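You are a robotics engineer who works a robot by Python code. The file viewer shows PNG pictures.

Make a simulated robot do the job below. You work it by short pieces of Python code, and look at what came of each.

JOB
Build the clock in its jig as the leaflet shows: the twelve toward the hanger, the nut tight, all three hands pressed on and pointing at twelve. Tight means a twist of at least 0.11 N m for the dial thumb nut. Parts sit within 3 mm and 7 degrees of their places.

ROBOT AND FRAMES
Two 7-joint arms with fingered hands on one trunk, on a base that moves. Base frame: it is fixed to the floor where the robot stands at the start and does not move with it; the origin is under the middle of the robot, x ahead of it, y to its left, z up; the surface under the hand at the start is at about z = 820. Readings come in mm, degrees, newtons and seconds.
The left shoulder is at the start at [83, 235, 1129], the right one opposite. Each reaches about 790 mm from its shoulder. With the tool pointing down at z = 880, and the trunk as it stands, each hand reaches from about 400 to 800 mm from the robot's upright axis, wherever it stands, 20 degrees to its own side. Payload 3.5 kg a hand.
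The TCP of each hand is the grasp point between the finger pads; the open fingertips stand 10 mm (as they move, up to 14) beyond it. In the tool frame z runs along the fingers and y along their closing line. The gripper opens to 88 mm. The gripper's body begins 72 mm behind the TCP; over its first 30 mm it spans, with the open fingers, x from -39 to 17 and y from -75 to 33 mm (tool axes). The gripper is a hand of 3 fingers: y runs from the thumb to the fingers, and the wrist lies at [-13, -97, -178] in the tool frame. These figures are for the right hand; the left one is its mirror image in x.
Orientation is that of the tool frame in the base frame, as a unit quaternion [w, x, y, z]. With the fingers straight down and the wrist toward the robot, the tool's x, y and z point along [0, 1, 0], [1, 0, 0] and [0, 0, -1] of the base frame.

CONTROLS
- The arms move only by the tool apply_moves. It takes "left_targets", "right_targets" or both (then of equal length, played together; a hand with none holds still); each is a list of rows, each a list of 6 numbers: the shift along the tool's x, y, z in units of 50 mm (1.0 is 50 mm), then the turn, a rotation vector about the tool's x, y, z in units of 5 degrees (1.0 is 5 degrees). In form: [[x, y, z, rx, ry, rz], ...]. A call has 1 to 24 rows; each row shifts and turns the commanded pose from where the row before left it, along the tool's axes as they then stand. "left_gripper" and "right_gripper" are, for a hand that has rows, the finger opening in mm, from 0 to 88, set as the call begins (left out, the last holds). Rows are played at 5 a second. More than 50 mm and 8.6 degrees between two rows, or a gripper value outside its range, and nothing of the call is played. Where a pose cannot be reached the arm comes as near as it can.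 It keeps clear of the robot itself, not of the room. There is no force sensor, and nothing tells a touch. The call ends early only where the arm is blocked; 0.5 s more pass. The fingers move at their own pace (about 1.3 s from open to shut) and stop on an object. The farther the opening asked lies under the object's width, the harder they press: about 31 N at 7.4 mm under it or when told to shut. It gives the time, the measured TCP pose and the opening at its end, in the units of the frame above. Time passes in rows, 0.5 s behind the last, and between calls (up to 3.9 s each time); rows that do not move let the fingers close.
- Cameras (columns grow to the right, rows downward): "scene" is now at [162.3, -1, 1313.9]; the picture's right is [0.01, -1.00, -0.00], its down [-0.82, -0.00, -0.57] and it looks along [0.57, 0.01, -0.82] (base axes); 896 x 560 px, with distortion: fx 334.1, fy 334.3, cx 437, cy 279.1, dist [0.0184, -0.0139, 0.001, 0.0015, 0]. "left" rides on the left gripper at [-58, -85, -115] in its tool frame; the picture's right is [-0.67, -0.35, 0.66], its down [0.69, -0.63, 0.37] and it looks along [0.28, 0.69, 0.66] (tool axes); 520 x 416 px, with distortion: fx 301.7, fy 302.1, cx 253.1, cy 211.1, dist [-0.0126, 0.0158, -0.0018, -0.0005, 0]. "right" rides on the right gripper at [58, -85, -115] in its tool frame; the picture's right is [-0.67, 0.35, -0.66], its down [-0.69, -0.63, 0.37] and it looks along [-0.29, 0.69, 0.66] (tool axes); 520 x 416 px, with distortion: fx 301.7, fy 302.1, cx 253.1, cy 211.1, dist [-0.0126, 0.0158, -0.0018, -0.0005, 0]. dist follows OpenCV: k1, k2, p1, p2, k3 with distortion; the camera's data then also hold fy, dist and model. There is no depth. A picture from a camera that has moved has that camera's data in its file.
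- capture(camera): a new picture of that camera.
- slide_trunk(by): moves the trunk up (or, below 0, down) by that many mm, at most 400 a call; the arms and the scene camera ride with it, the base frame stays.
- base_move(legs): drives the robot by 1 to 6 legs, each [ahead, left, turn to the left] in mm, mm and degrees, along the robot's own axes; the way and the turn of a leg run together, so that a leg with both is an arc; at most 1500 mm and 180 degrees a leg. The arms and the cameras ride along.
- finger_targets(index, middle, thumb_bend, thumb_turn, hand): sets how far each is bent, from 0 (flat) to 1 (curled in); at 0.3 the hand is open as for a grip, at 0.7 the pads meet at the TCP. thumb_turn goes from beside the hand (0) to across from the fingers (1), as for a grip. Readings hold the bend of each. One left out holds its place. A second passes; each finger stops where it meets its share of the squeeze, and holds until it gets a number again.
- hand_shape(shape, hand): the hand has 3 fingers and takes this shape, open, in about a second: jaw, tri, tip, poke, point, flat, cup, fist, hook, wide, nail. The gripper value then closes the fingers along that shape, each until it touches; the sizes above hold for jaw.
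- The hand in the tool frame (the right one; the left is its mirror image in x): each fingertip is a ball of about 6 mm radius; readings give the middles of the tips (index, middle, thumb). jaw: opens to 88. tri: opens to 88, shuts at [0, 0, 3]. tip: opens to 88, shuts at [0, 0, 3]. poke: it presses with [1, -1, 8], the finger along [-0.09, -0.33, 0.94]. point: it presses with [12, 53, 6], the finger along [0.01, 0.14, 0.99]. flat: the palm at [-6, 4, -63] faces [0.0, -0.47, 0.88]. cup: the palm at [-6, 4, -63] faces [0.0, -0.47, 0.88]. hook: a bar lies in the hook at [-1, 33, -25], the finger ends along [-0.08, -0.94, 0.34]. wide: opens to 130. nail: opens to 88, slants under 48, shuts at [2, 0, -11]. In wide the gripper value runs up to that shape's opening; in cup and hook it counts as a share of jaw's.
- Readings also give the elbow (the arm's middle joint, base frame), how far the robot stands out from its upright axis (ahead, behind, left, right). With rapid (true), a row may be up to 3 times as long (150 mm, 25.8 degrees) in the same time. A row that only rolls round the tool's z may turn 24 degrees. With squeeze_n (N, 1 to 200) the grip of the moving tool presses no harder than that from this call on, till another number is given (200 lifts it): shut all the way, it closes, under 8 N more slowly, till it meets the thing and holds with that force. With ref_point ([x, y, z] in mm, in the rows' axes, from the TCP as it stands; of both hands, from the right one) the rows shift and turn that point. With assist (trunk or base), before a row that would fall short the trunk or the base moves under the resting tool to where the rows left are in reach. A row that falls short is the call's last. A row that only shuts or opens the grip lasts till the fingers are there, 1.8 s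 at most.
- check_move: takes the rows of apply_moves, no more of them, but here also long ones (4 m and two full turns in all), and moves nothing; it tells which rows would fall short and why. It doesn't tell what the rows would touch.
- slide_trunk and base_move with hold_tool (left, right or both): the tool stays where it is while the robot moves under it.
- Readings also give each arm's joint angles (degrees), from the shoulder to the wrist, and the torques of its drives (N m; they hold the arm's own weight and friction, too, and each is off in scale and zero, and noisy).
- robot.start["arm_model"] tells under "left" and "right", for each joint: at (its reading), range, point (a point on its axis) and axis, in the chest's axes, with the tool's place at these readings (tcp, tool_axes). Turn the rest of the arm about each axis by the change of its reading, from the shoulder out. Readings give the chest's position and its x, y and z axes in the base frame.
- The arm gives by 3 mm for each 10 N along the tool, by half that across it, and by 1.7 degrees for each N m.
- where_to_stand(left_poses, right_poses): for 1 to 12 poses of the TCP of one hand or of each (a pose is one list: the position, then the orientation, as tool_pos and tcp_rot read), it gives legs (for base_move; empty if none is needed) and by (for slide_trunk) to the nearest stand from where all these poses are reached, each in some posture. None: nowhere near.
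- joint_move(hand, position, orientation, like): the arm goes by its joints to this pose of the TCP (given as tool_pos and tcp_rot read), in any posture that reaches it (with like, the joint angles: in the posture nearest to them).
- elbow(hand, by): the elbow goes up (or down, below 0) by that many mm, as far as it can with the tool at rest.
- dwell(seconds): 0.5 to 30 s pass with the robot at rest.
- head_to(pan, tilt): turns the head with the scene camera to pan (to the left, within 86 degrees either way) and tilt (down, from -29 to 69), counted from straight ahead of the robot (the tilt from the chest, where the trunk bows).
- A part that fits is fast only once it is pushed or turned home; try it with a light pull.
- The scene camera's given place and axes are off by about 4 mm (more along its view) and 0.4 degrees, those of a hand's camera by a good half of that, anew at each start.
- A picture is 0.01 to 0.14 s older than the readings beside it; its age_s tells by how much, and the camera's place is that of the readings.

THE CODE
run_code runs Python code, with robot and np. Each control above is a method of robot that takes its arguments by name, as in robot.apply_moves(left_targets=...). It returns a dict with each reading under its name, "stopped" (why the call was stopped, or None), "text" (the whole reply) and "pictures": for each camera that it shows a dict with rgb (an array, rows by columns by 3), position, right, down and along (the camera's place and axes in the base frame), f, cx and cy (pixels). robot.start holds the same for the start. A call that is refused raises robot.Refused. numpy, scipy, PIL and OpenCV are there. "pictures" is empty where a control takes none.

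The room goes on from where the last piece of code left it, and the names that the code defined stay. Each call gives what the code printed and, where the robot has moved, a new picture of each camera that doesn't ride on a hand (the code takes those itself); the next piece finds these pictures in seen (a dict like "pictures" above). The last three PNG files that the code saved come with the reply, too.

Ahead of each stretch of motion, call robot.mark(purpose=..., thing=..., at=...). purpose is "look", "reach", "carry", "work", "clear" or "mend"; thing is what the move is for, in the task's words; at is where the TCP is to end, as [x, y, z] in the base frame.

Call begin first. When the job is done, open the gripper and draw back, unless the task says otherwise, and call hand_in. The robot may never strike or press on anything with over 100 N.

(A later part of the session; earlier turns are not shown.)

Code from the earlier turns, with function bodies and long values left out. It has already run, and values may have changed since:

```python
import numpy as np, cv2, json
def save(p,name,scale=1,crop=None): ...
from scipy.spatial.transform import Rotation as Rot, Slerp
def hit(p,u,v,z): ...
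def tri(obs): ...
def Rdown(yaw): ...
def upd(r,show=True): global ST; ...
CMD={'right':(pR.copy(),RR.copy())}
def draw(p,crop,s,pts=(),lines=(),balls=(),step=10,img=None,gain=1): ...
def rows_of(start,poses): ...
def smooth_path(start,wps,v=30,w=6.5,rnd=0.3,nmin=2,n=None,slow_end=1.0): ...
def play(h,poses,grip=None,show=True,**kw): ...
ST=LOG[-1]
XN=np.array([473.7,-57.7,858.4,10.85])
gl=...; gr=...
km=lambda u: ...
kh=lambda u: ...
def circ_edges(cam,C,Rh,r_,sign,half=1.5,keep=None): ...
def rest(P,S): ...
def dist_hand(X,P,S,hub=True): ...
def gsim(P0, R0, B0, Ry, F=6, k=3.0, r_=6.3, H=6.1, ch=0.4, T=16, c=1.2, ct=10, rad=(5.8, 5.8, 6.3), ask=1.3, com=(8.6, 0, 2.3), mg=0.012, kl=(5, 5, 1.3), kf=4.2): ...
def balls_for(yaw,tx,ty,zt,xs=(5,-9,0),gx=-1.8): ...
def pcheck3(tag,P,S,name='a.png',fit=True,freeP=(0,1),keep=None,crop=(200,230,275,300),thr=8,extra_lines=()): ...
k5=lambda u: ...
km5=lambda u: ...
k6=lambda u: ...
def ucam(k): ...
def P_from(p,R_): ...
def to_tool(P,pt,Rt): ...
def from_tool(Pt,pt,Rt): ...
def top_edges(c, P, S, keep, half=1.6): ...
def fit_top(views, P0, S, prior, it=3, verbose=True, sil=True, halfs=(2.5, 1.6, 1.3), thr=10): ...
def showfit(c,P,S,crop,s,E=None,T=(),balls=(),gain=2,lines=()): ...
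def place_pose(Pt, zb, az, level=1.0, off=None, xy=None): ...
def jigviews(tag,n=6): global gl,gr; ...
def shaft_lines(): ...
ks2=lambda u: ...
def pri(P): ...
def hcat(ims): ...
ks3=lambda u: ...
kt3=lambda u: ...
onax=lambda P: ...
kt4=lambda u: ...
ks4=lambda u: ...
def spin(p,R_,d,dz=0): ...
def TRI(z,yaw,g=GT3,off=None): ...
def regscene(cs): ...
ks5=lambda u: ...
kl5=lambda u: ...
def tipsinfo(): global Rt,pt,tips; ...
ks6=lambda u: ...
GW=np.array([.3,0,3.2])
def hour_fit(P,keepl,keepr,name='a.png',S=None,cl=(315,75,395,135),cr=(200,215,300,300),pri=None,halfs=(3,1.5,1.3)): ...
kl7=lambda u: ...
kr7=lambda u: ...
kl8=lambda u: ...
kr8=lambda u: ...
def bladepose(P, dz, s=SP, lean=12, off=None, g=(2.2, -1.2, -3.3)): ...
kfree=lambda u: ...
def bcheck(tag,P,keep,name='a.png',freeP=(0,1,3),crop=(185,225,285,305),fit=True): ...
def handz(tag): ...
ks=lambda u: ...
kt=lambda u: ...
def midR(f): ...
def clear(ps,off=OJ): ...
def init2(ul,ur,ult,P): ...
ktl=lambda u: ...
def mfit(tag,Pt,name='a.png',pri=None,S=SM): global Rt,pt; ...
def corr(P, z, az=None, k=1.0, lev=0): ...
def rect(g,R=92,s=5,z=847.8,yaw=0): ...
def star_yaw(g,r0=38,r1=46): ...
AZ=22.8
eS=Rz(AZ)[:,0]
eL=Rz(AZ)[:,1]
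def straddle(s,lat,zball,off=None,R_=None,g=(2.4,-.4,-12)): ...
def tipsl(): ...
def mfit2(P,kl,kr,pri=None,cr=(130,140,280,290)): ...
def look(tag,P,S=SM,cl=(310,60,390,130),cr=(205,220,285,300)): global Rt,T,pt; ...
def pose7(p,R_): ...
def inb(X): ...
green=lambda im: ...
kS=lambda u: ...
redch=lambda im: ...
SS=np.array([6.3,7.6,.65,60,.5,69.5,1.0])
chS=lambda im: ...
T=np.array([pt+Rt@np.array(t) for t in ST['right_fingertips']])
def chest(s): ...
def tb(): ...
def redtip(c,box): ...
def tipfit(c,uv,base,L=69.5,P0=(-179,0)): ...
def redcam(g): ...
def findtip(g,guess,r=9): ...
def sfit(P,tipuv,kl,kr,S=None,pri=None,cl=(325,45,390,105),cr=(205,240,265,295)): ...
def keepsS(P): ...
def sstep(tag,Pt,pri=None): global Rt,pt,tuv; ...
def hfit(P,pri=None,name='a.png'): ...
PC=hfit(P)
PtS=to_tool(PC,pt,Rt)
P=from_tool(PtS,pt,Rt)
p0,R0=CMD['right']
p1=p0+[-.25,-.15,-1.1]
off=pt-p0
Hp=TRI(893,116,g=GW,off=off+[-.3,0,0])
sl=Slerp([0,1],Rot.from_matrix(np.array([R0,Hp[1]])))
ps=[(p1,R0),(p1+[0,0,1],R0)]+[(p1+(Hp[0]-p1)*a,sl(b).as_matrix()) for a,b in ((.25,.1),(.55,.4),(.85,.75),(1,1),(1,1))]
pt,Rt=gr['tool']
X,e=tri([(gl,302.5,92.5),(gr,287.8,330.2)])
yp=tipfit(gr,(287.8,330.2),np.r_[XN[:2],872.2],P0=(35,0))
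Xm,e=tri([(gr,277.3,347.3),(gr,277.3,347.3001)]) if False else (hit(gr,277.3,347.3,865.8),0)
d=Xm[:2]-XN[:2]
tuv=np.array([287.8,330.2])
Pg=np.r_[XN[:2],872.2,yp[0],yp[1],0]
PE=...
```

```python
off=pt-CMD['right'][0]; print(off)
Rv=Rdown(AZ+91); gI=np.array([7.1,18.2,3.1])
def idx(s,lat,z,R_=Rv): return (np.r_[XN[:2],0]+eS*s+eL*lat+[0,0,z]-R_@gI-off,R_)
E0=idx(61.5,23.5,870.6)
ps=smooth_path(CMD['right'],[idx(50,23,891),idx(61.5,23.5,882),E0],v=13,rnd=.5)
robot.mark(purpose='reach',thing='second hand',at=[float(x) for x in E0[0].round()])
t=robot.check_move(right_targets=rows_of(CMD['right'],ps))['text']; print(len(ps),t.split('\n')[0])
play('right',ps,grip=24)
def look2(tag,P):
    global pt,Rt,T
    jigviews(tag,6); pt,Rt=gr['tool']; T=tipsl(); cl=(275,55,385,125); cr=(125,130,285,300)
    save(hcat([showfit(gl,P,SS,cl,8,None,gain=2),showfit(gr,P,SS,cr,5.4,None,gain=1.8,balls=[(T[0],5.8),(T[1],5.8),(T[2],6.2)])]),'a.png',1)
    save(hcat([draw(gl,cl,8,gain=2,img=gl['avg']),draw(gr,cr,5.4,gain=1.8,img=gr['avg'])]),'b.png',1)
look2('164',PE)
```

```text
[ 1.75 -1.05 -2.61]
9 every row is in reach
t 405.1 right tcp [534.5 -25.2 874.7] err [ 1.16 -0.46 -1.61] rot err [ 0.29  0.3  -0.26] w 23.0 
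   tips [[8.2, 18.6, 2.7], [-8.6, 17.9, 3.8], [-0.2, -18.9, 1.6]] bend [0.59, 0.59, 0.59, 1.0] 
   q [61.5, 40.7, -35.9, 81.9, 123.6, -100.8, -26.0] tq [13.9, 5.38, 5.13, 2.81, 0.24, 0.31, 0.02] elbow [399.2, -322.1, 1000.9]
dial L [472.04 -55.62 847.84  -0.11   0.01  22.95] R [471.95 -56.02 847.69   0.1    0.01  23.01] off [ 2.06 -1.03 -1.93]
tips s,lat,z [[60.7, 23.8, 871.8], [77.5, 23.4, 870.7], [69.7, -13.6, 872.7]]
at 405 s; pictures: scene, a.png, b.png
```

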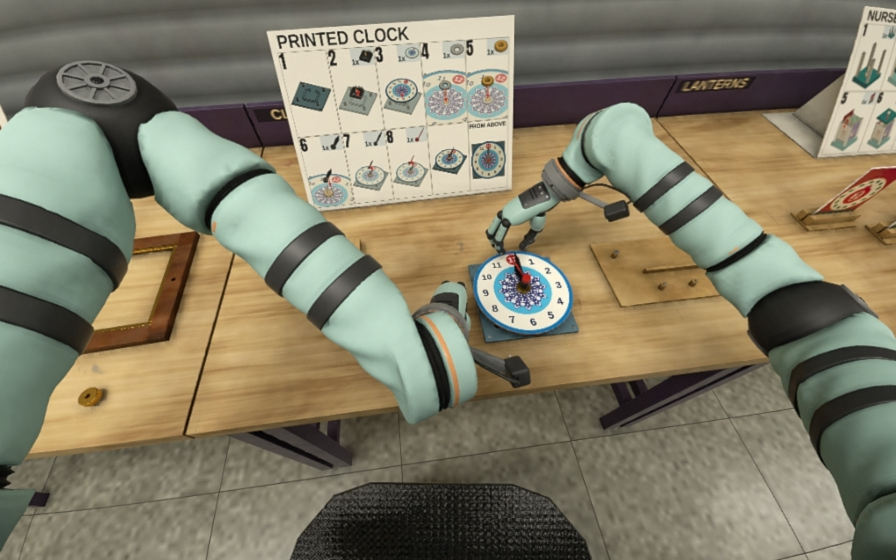

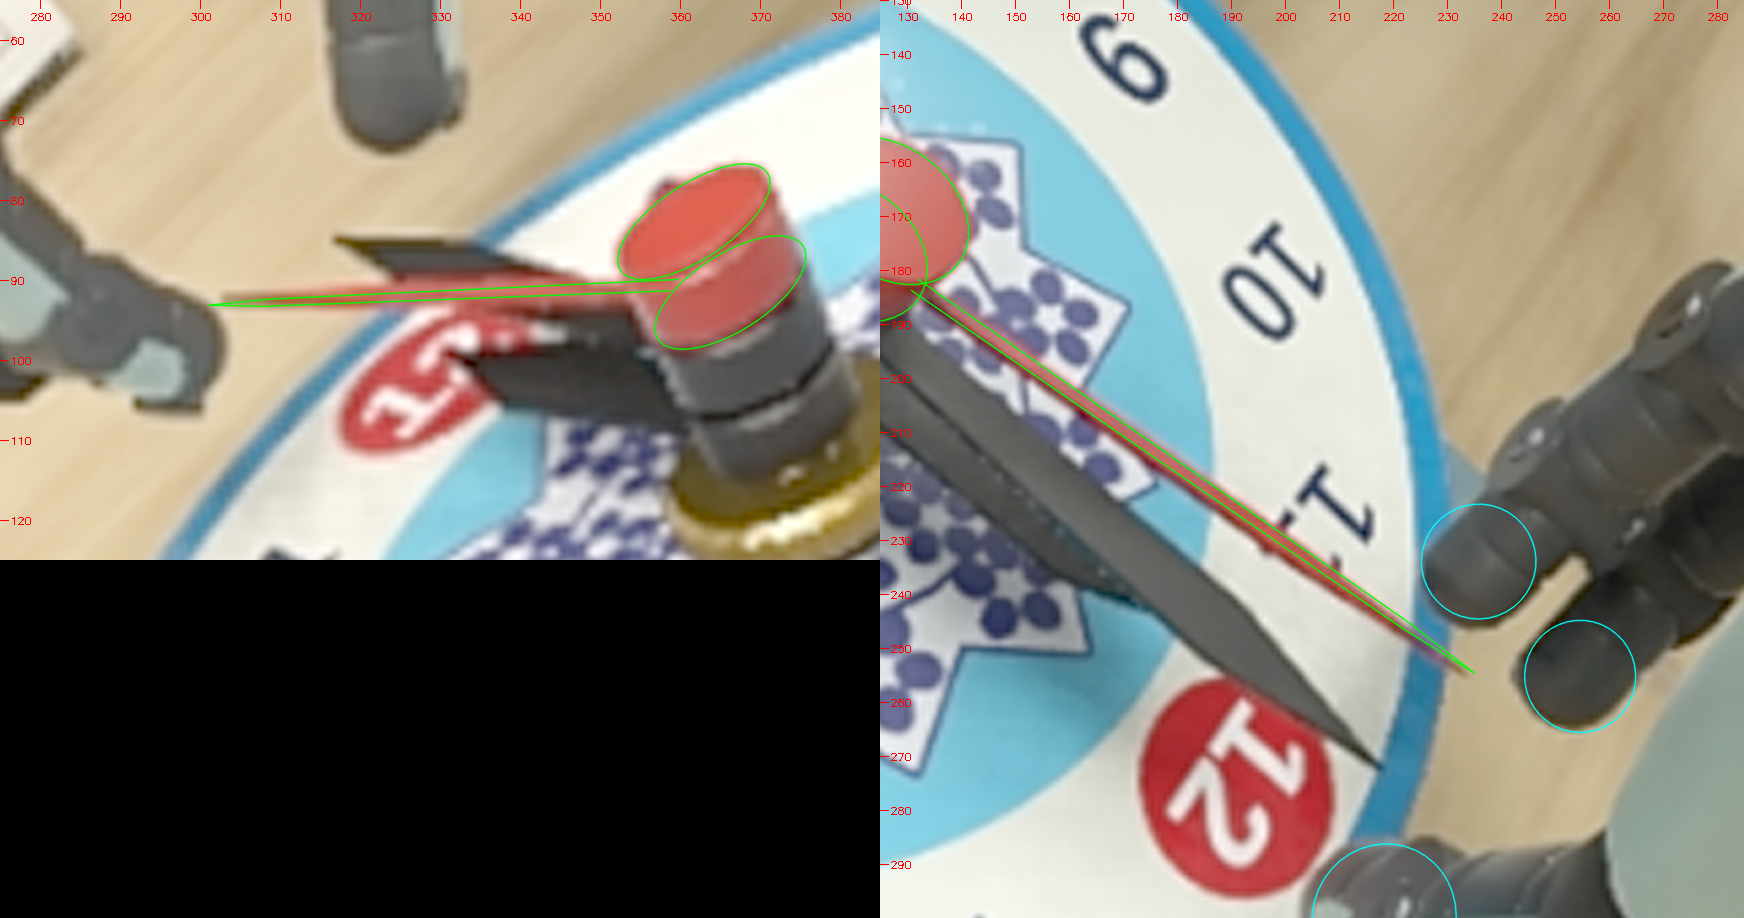

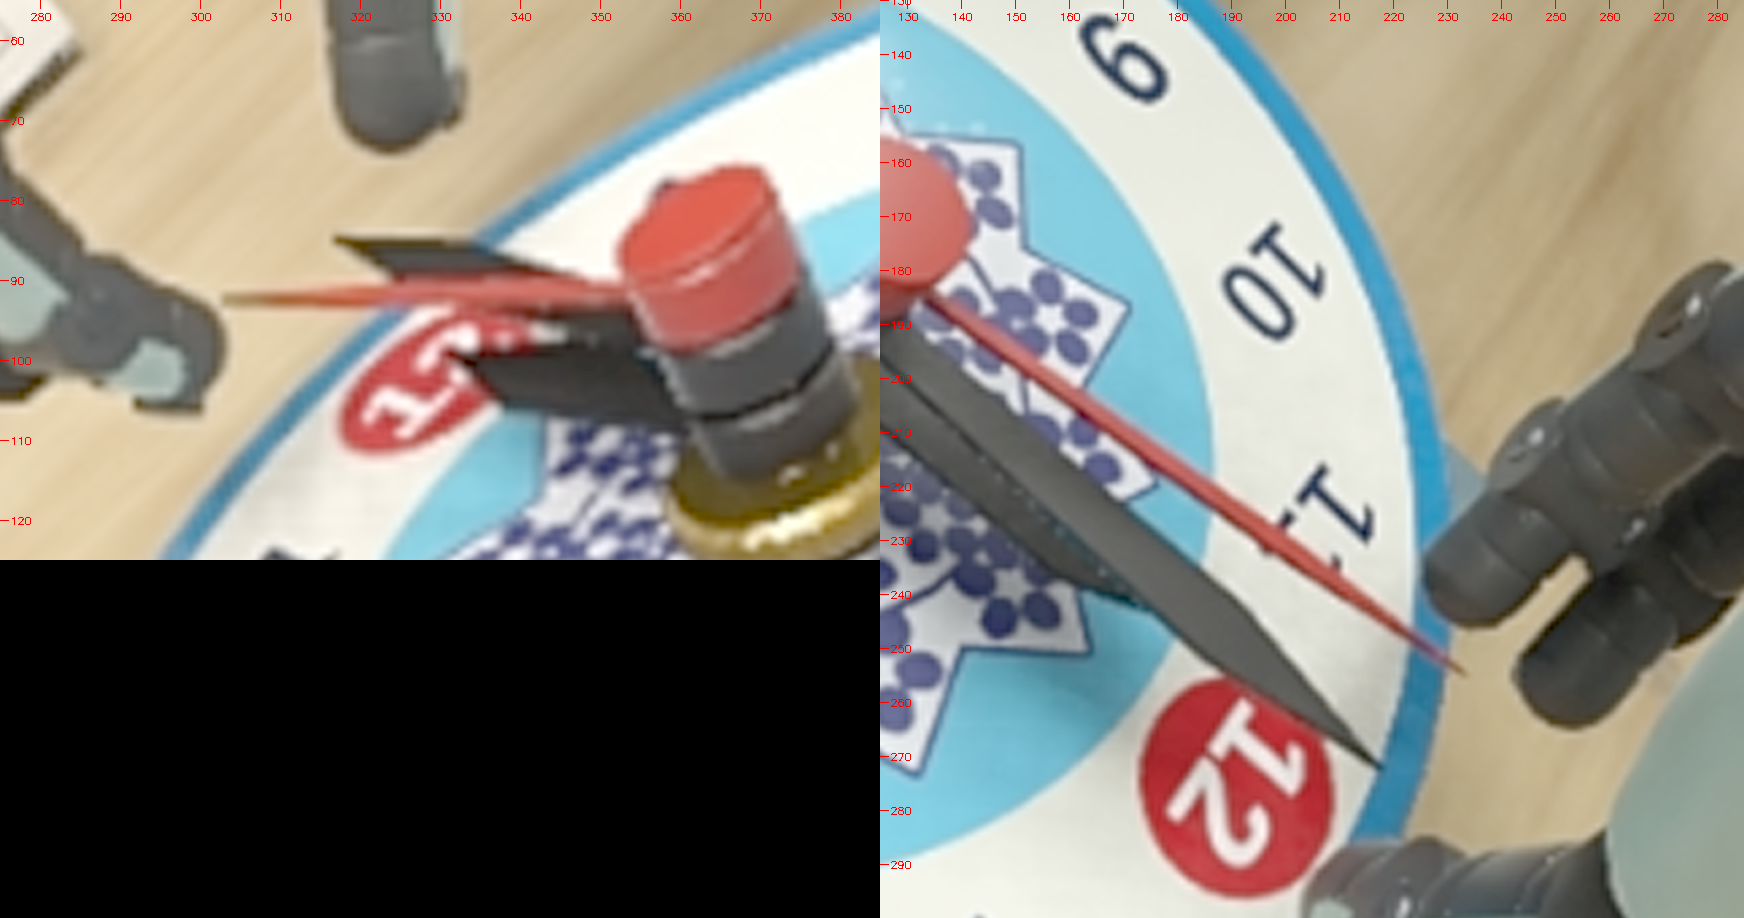

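```python
for nm,ul,ur in (('second',(302.5,92.5),(233.7,255.0)),('minute',(316.5,84.8),(218.4,272.8))):
    X,e=tri([(gl,*ul),(gr,*ur)]); d=X[:2]-XN[:2]; print(nm,X,e,np.linalg.norm(d).round(1),np.degrees(np.arctan2(d[1],d[0])).round(2))
p0,R0=CMD['right']
robot.mark(purpose='work',thing='second hand',at=[float(x) for x in (p0-eL*16.3).round()])
ps=[(p0-eL*l+eS*min(1.3,l*.3)+[0,0,-min(1.2,l*.6)],R0) for l in (1.5,3.6,6,8.5,11,13,14.6,15.7,16.3,16.3)]
play('right',ps)
Pg=PE.copy(); Pg[3]=24; look2('165',Pg)
```

```text
second [529.76 -18.14 868.74] [0.17, 0.17] 68.5 35.05
minute [533.48 -30.6  865.87] [0.23, 0.23] 65.6 24.21
t 407.5 right tcp [541.1 -40.8 873.1] err [ 0.25 -1.54 -2.01] rot err [ 0.2   0.16 -0.15] w 23.4 
   tips [[8.2, 18.6, 2.7], [-8.6, 17.9, 3.8], [-0.2, -18.9, 1.6]] bend [0.59, 0.59, 0.59, 1.0] 
   q [60.5, 41.6, -34.2, 81.2, 124.6, -102.7, -27.0] tq [14.53, 5.15, 4.87, 2.12, 0.3, 0.29, 0.1] elbow [399.7, -332.0, 996.9]
dial L [471.94 -55.67 847.84  -0.09  -0.    23.17] R [472.23 -56.16 848.05   0.08   0.04  23.14] off [ 1.08 -0.95 -2.32]
tips s,lat,z [[61.1, 7.9, 870.2], [77.9, 7.5, 869.1], [70.2, -29.4, 871.1]]
at 407 s; pictures: scene, a.png, b.png
```

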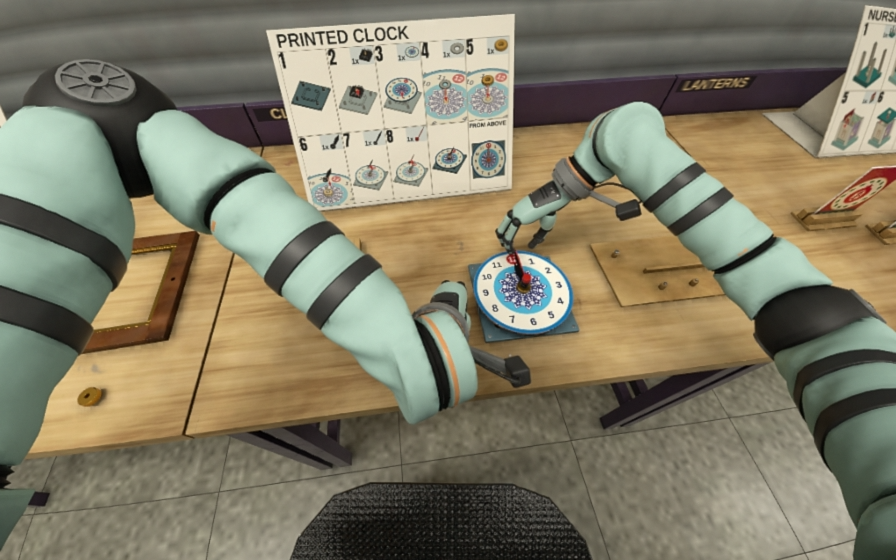

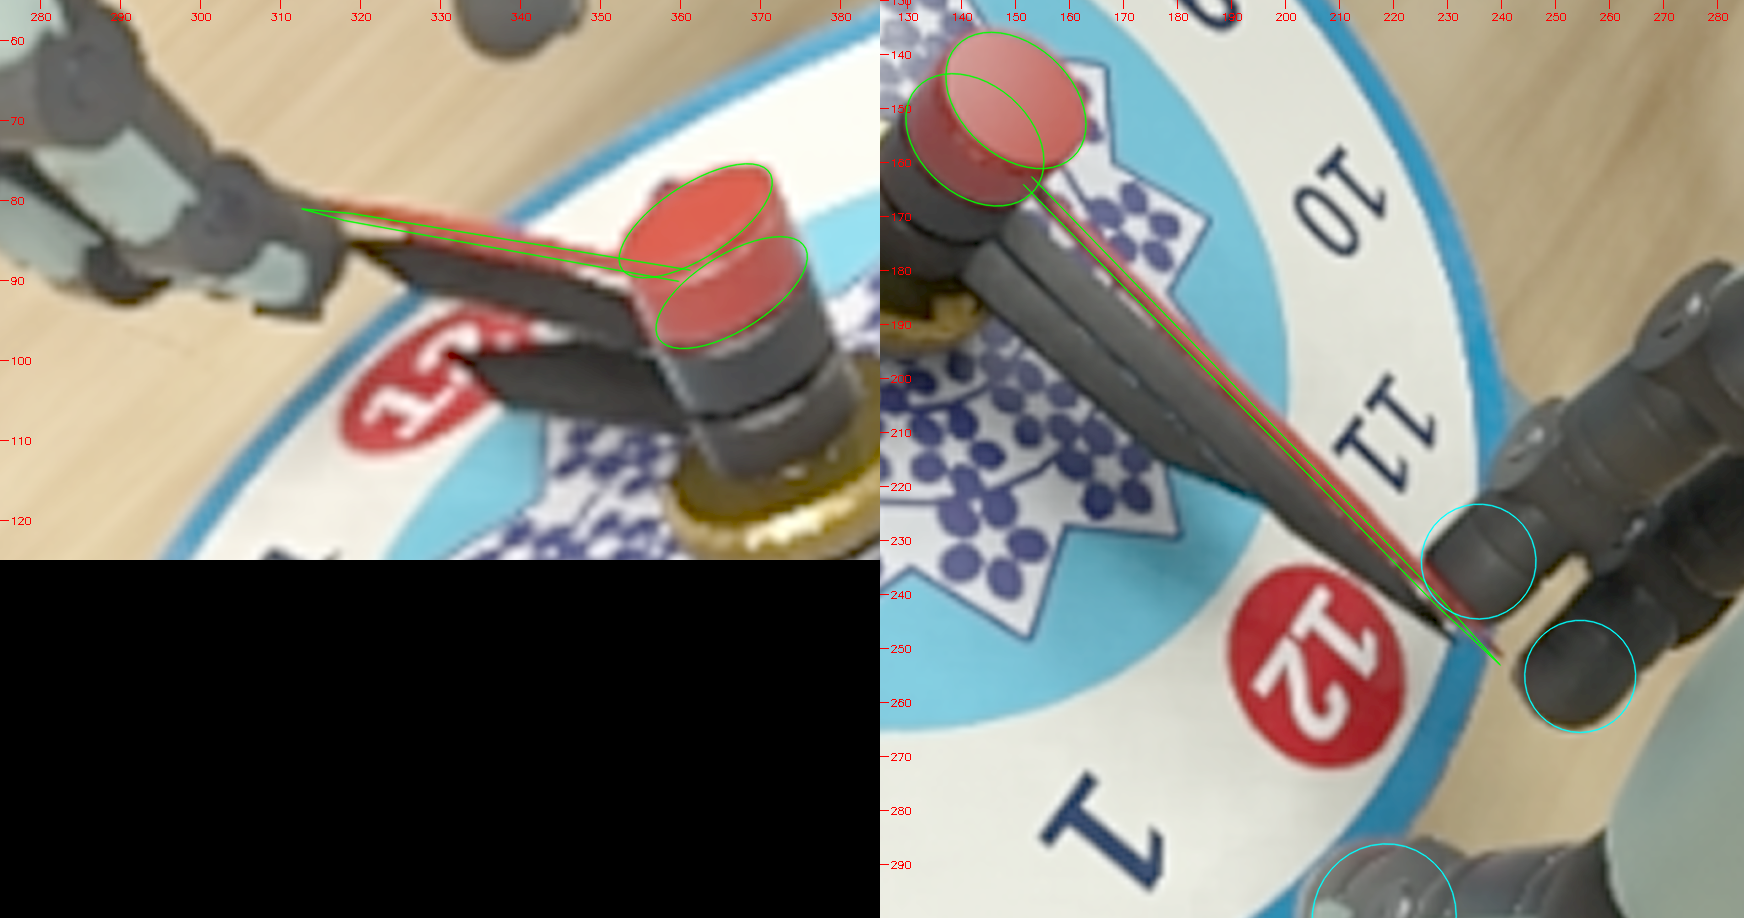

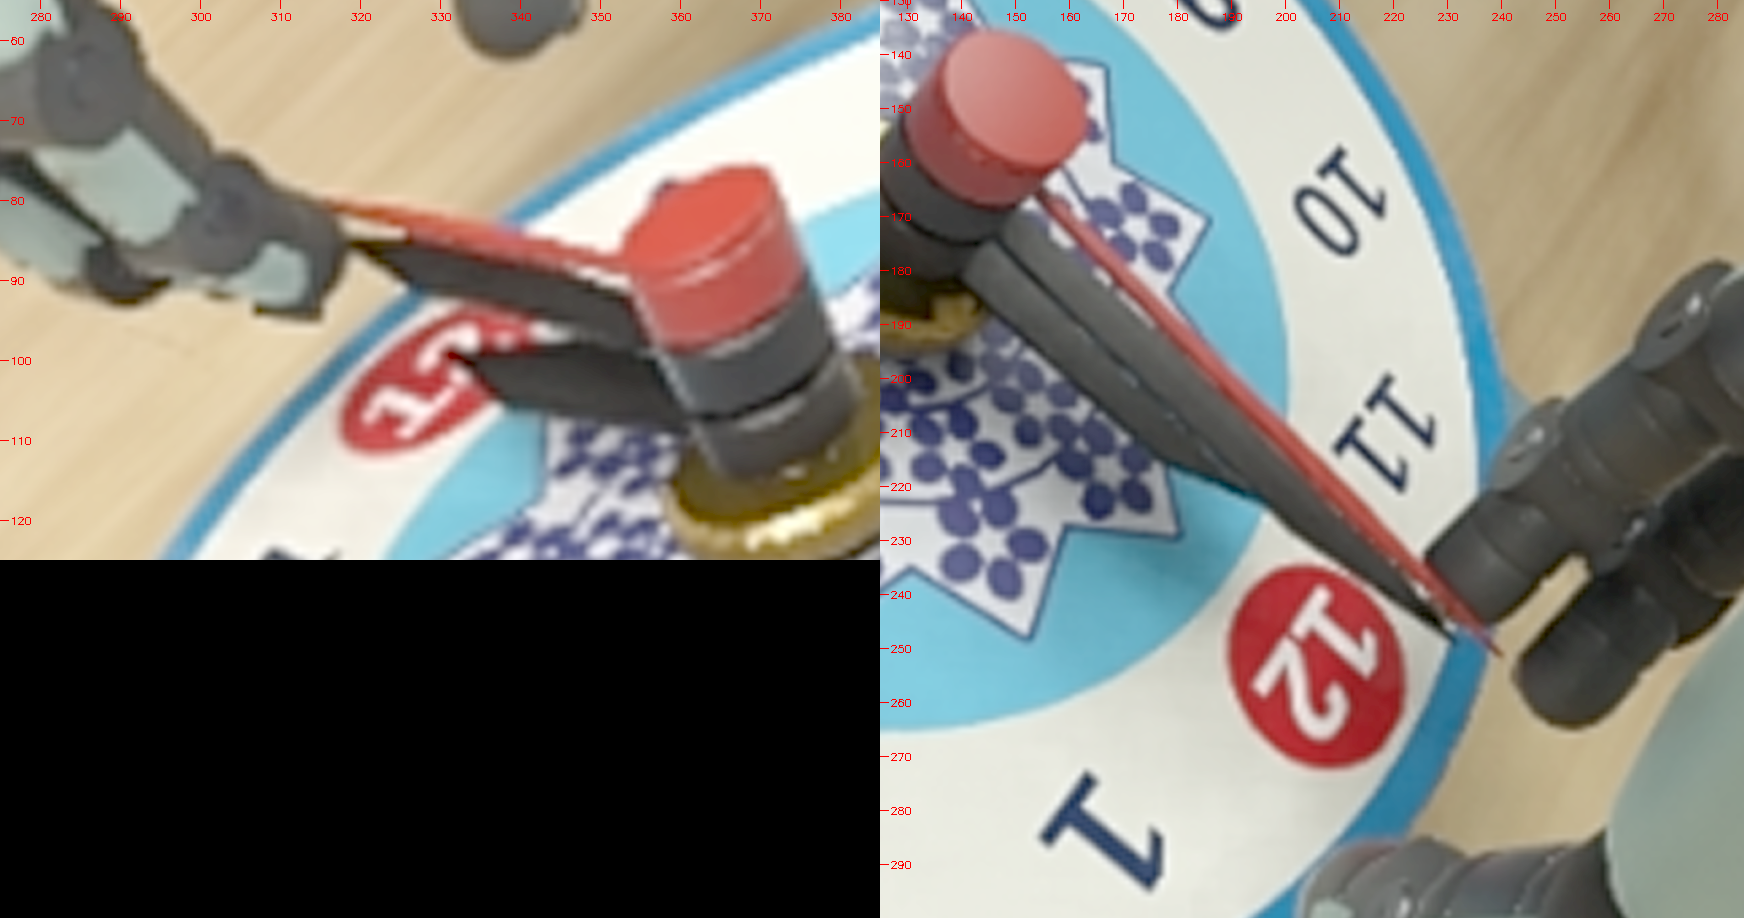

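```python
SS[5]=68.6; print('second',tipfit(gr,(240.3,251.7),np.r_[XN[:2],872.2],L=68.6,P0=(24,-2)))
p0,R0=CMD['right']; off=np.array([1.6,-1.0,-2.3])
gN=(2.5,-.2,-11.5); Rv=Rdown(AZ+90)
Hn=straddle(0,0,910,off,g=gN); print(Hn[0])
robot.mark(purpose='reach',thing='second hand',at=[float(x) for x in straddle(0,0,891,off,g=gN)[0].round()])
play('right',[(p0+eL*l-eS*s_+[0,0,z],R0) for l,s_,z in ((1.5,0,0),(4,0,1.5),(7,1,8),(9,8,18),(10,22,25),(10.5,36,27))],show=False)
upd(robot.hand_shape(shape='nail',hand='right'),False)
ps=smooth_path(CMD['right'],[Hn],v=9,n=6)
play('right',ps,grip=2,squeeze_n=12)
jigviews('166',6); pt,Rt=gr['tool']; T=tipsl(); Pg=np.r_[XN[:2],872.2,24,-3.5,0]
save(hcat([showfit(gl,Pg,SS,(295,25,395,115),9,None,gain=2),showfit(gr,Pg,SS,(190,235,325,355),6.5,None,gain=1.8)]),'a.png',1)
```

```text
second [23.71 -1.99]
[474.29 -55.34 900.8 ]
t 411.8 right tcp [474.6 -55.1 899.7] err [ 0.31  0.24 -1.1 ] rot err [ 0.43  0.2  -0.2 ] w 38.1 
   tips [[1.0, 23.3, -10.5], [-7.8, -3.7, -39.2], [0.1, -24.8, -10.2]] bend [0.63, 0.93, 0.38, 1.0] 
   q [55.1, 50.0, -33.4, 102.5, 125.1, -98.2, -15.6] tq [11.93, 6.39, 5.68, 2.0, 0.18, 0.33, 0.09] elbow [380.4, -376.9, 998.8]
dial L [471.92 -55.58 847.92  -0.12  -0.01  23.01] R [471.85 -55.51 849.03   0.     0.07  23.14] off [ 2.02 -0.83 -2.35]
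tips s,lat,z [[2.0, 23.4, 909.1], [10.8, -3.8, 937.6], [2.8, -24.7, 908.5]]
at 413 s; pictures: scene, a.png
```

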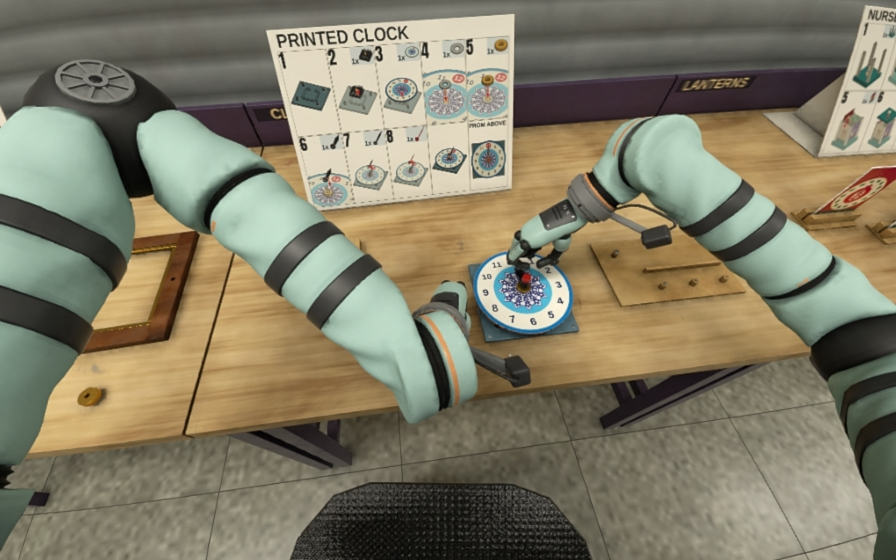

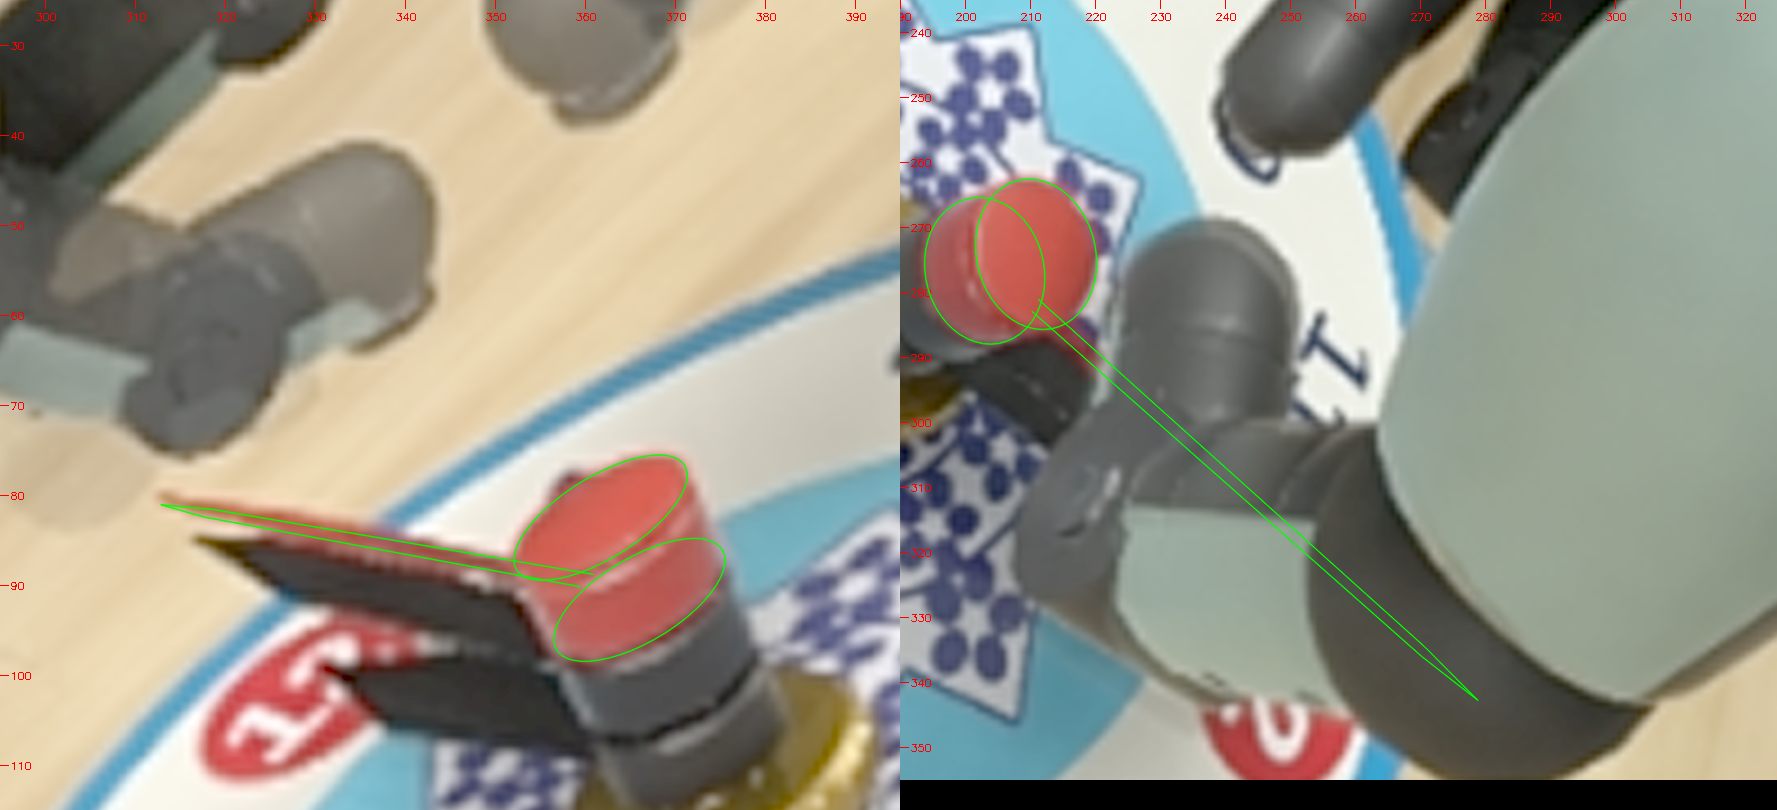

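```python
p0,R0=CMD['right']; off=pt-p0
G=straddle(0,0,878.5+11.5,off,g=gN); print(G[0]-p0)
ps=[(np.r_[p0[:2]+(G[0][:2]-p0[:2])*a,p0[2]+(G[0][2]-p0[2])*b],R0) for a,b in ((.3,.05),(.7,.2),(1,.45),(1,.7),(1,.9),(1,1),(1,1))]
play('right',ps); S_free=dict(ST)
def look3(tag,P):
    global pt,Rt,T
    jigviews(tag); pt,Rt=gr['tool']; T=tipsl(); print('tcp',pt,'dtq',np.array(ST['right_joint torques'])-S_free['right_joint torques'])
    cl=(300,45,390,115); cr=(205,225,325,345)
    save(hcat([showfit(gl,P,SS,cl,11,None,gain=2.2,balls=[(T[0],5.8),(T[2],6.2)]),showfit(gr,P,SS,cr,6.5,None,gain=2)]),'a.png',1)
    save(hcat([draw(gl,cl,11,gain=2.2,img=gl['avg']),draw(gr,cr,6.5,gain=2,img=gr['avg'])]),'b.png',1)
Pg=np.r_[XN[:2],872.2,23.6,-3.3,0]; look3('167',Pg)
```

```text
[ -0.42  -0.17 -19.95]
t 414.6 right tcp [475.3 -55.6 879.3] err [ 1.43 -0.09 -1.55] rot err [ 0.31  0.18 -0.2 ] w 2.5 
   tips [[2.9, 7.3, -9.9], [-7.2, -2.3, -40.3], [1.9, -8.0, -11.2]] bend [0.74, 0.93, 0.52, 1.0] 
   q [52.9, 48.9, -33.6, 101.9, 122.6, -97.1, -17.7] tq [11.95, 5.48, 5.42, 2.06, 0.27, 0.29, 0.1] elbow [372.3, -380.5, 992.6]
dial L [471.94 -55.65 847.91  -0.11  -0.02  22.92] R [472.43 -55.79 848.49   0.02  -0.03  23.03] off [ 2.03 -1.11 -2.19]
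tips s,lat,z [[-0.5, 7.2, 888.6], [9.7, -2.6, 918.9], [0.5, -8.1, 889.8]]
tcp [475.9  -56.62 878.66] dtq [0. 0. 0. 0. 0. 0. 0.]
at 415 s; pictures: scene, a.png, b.png
```

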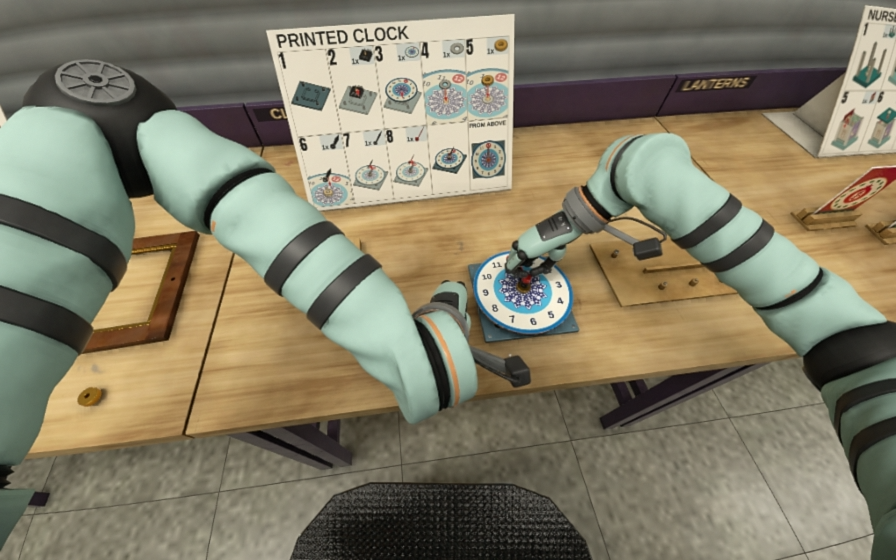

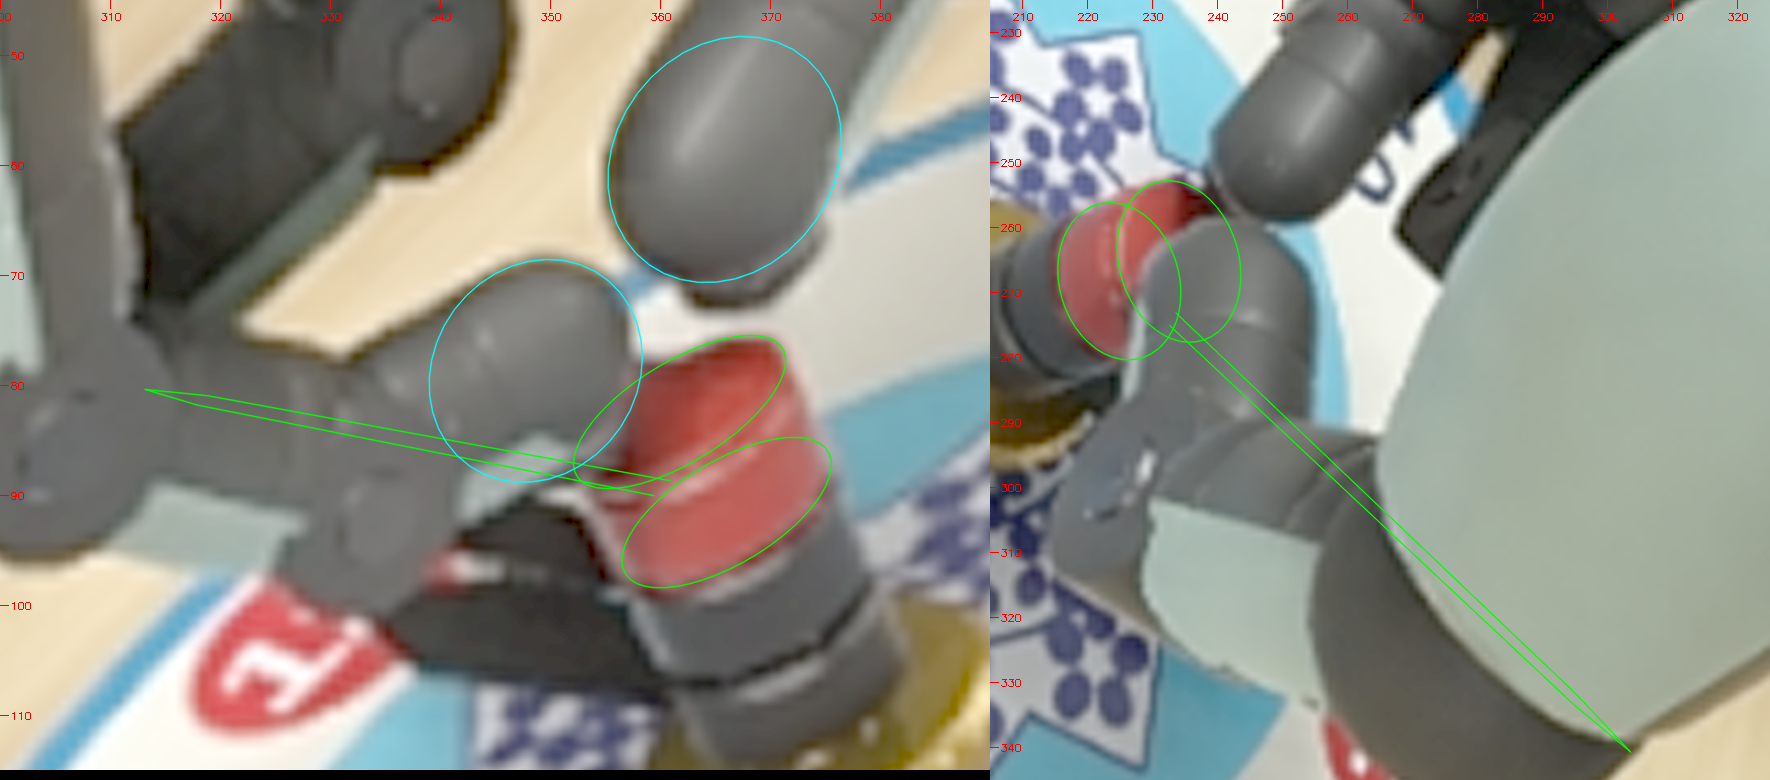

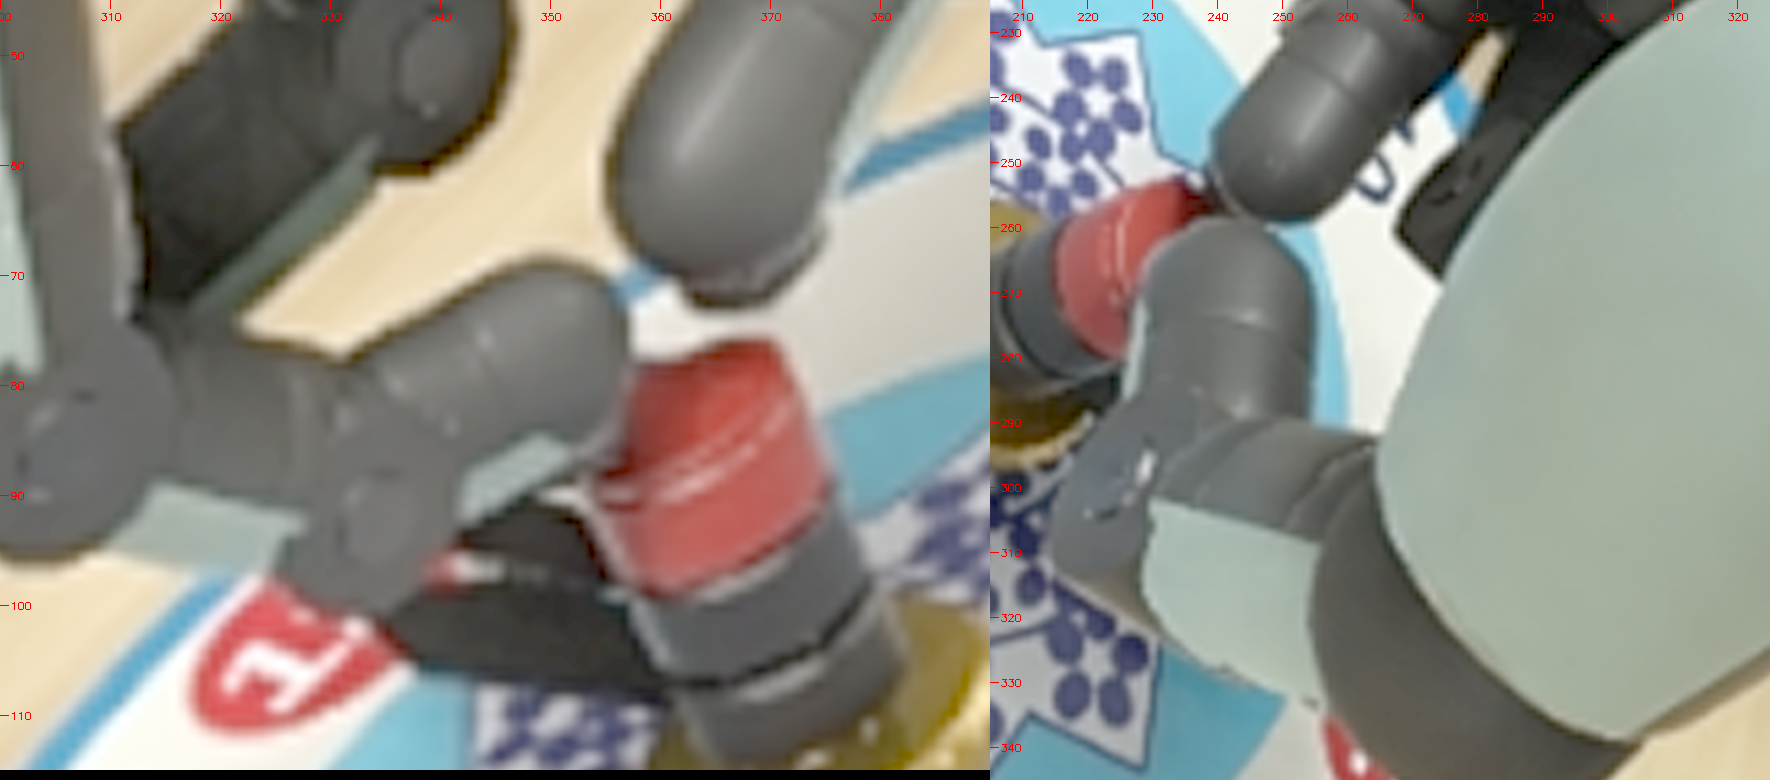

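```python
p0,R0=CMD['right']
robot.mark(purpose='work',thing='second hand',at=[float(x) for x in (p0+[0,0,-6.5]).round()])
play('right',[(p0+[0,0,z],R0) for z in (-.6,-1.4,-2.1,-2.8,-3.5,-4.3,-5.2,-6.0,-6.5,-6.5)])
Pg=np.r_[XN[:2],871.6,23.6,0,0]; look3('168',Pg)
```

```text
t 416.8 right tcp [473.8 -55.6 874.1] err [-0.07 -0.09 -0.25] rot err [ 0.43  0.2  -0.2 ] w 3.3 
   tips [[2.6, 6.8, -10.9], [-7.2, -2.3, -40.3], [2.5, -8.7, -12.0]] bend [0.75, 0.93, 0.52, 1.0] 
   q [52.4, 48.6, -33.7, 101.7, 122.1, -96.8, -18.2] tq [9.78, 5.74, 3.37, 1.51, -0.17, -0.04, -0.02] elbow [372.3, -378.7, 990.8]
dial L [471.93 -55.57 847.79  -0.12  -0.01  23.03] R [471.69 -55.62 847.43  -0.     0.06  23.13] off [ 1.28 -1.13  0.52]
tips s,lat,z [[-0.9, 6.9, 885.8], [8.9, -2.4, 915.1], [-0.8, -8.6, 886.8]]
tcp [475.15 -56.63 874.87] dtq [-2.17  0.26 -2.05 -0.55 -0.44 -0.33 -0.12]
at 417 s; pictures: scene, a.png, b.png
```

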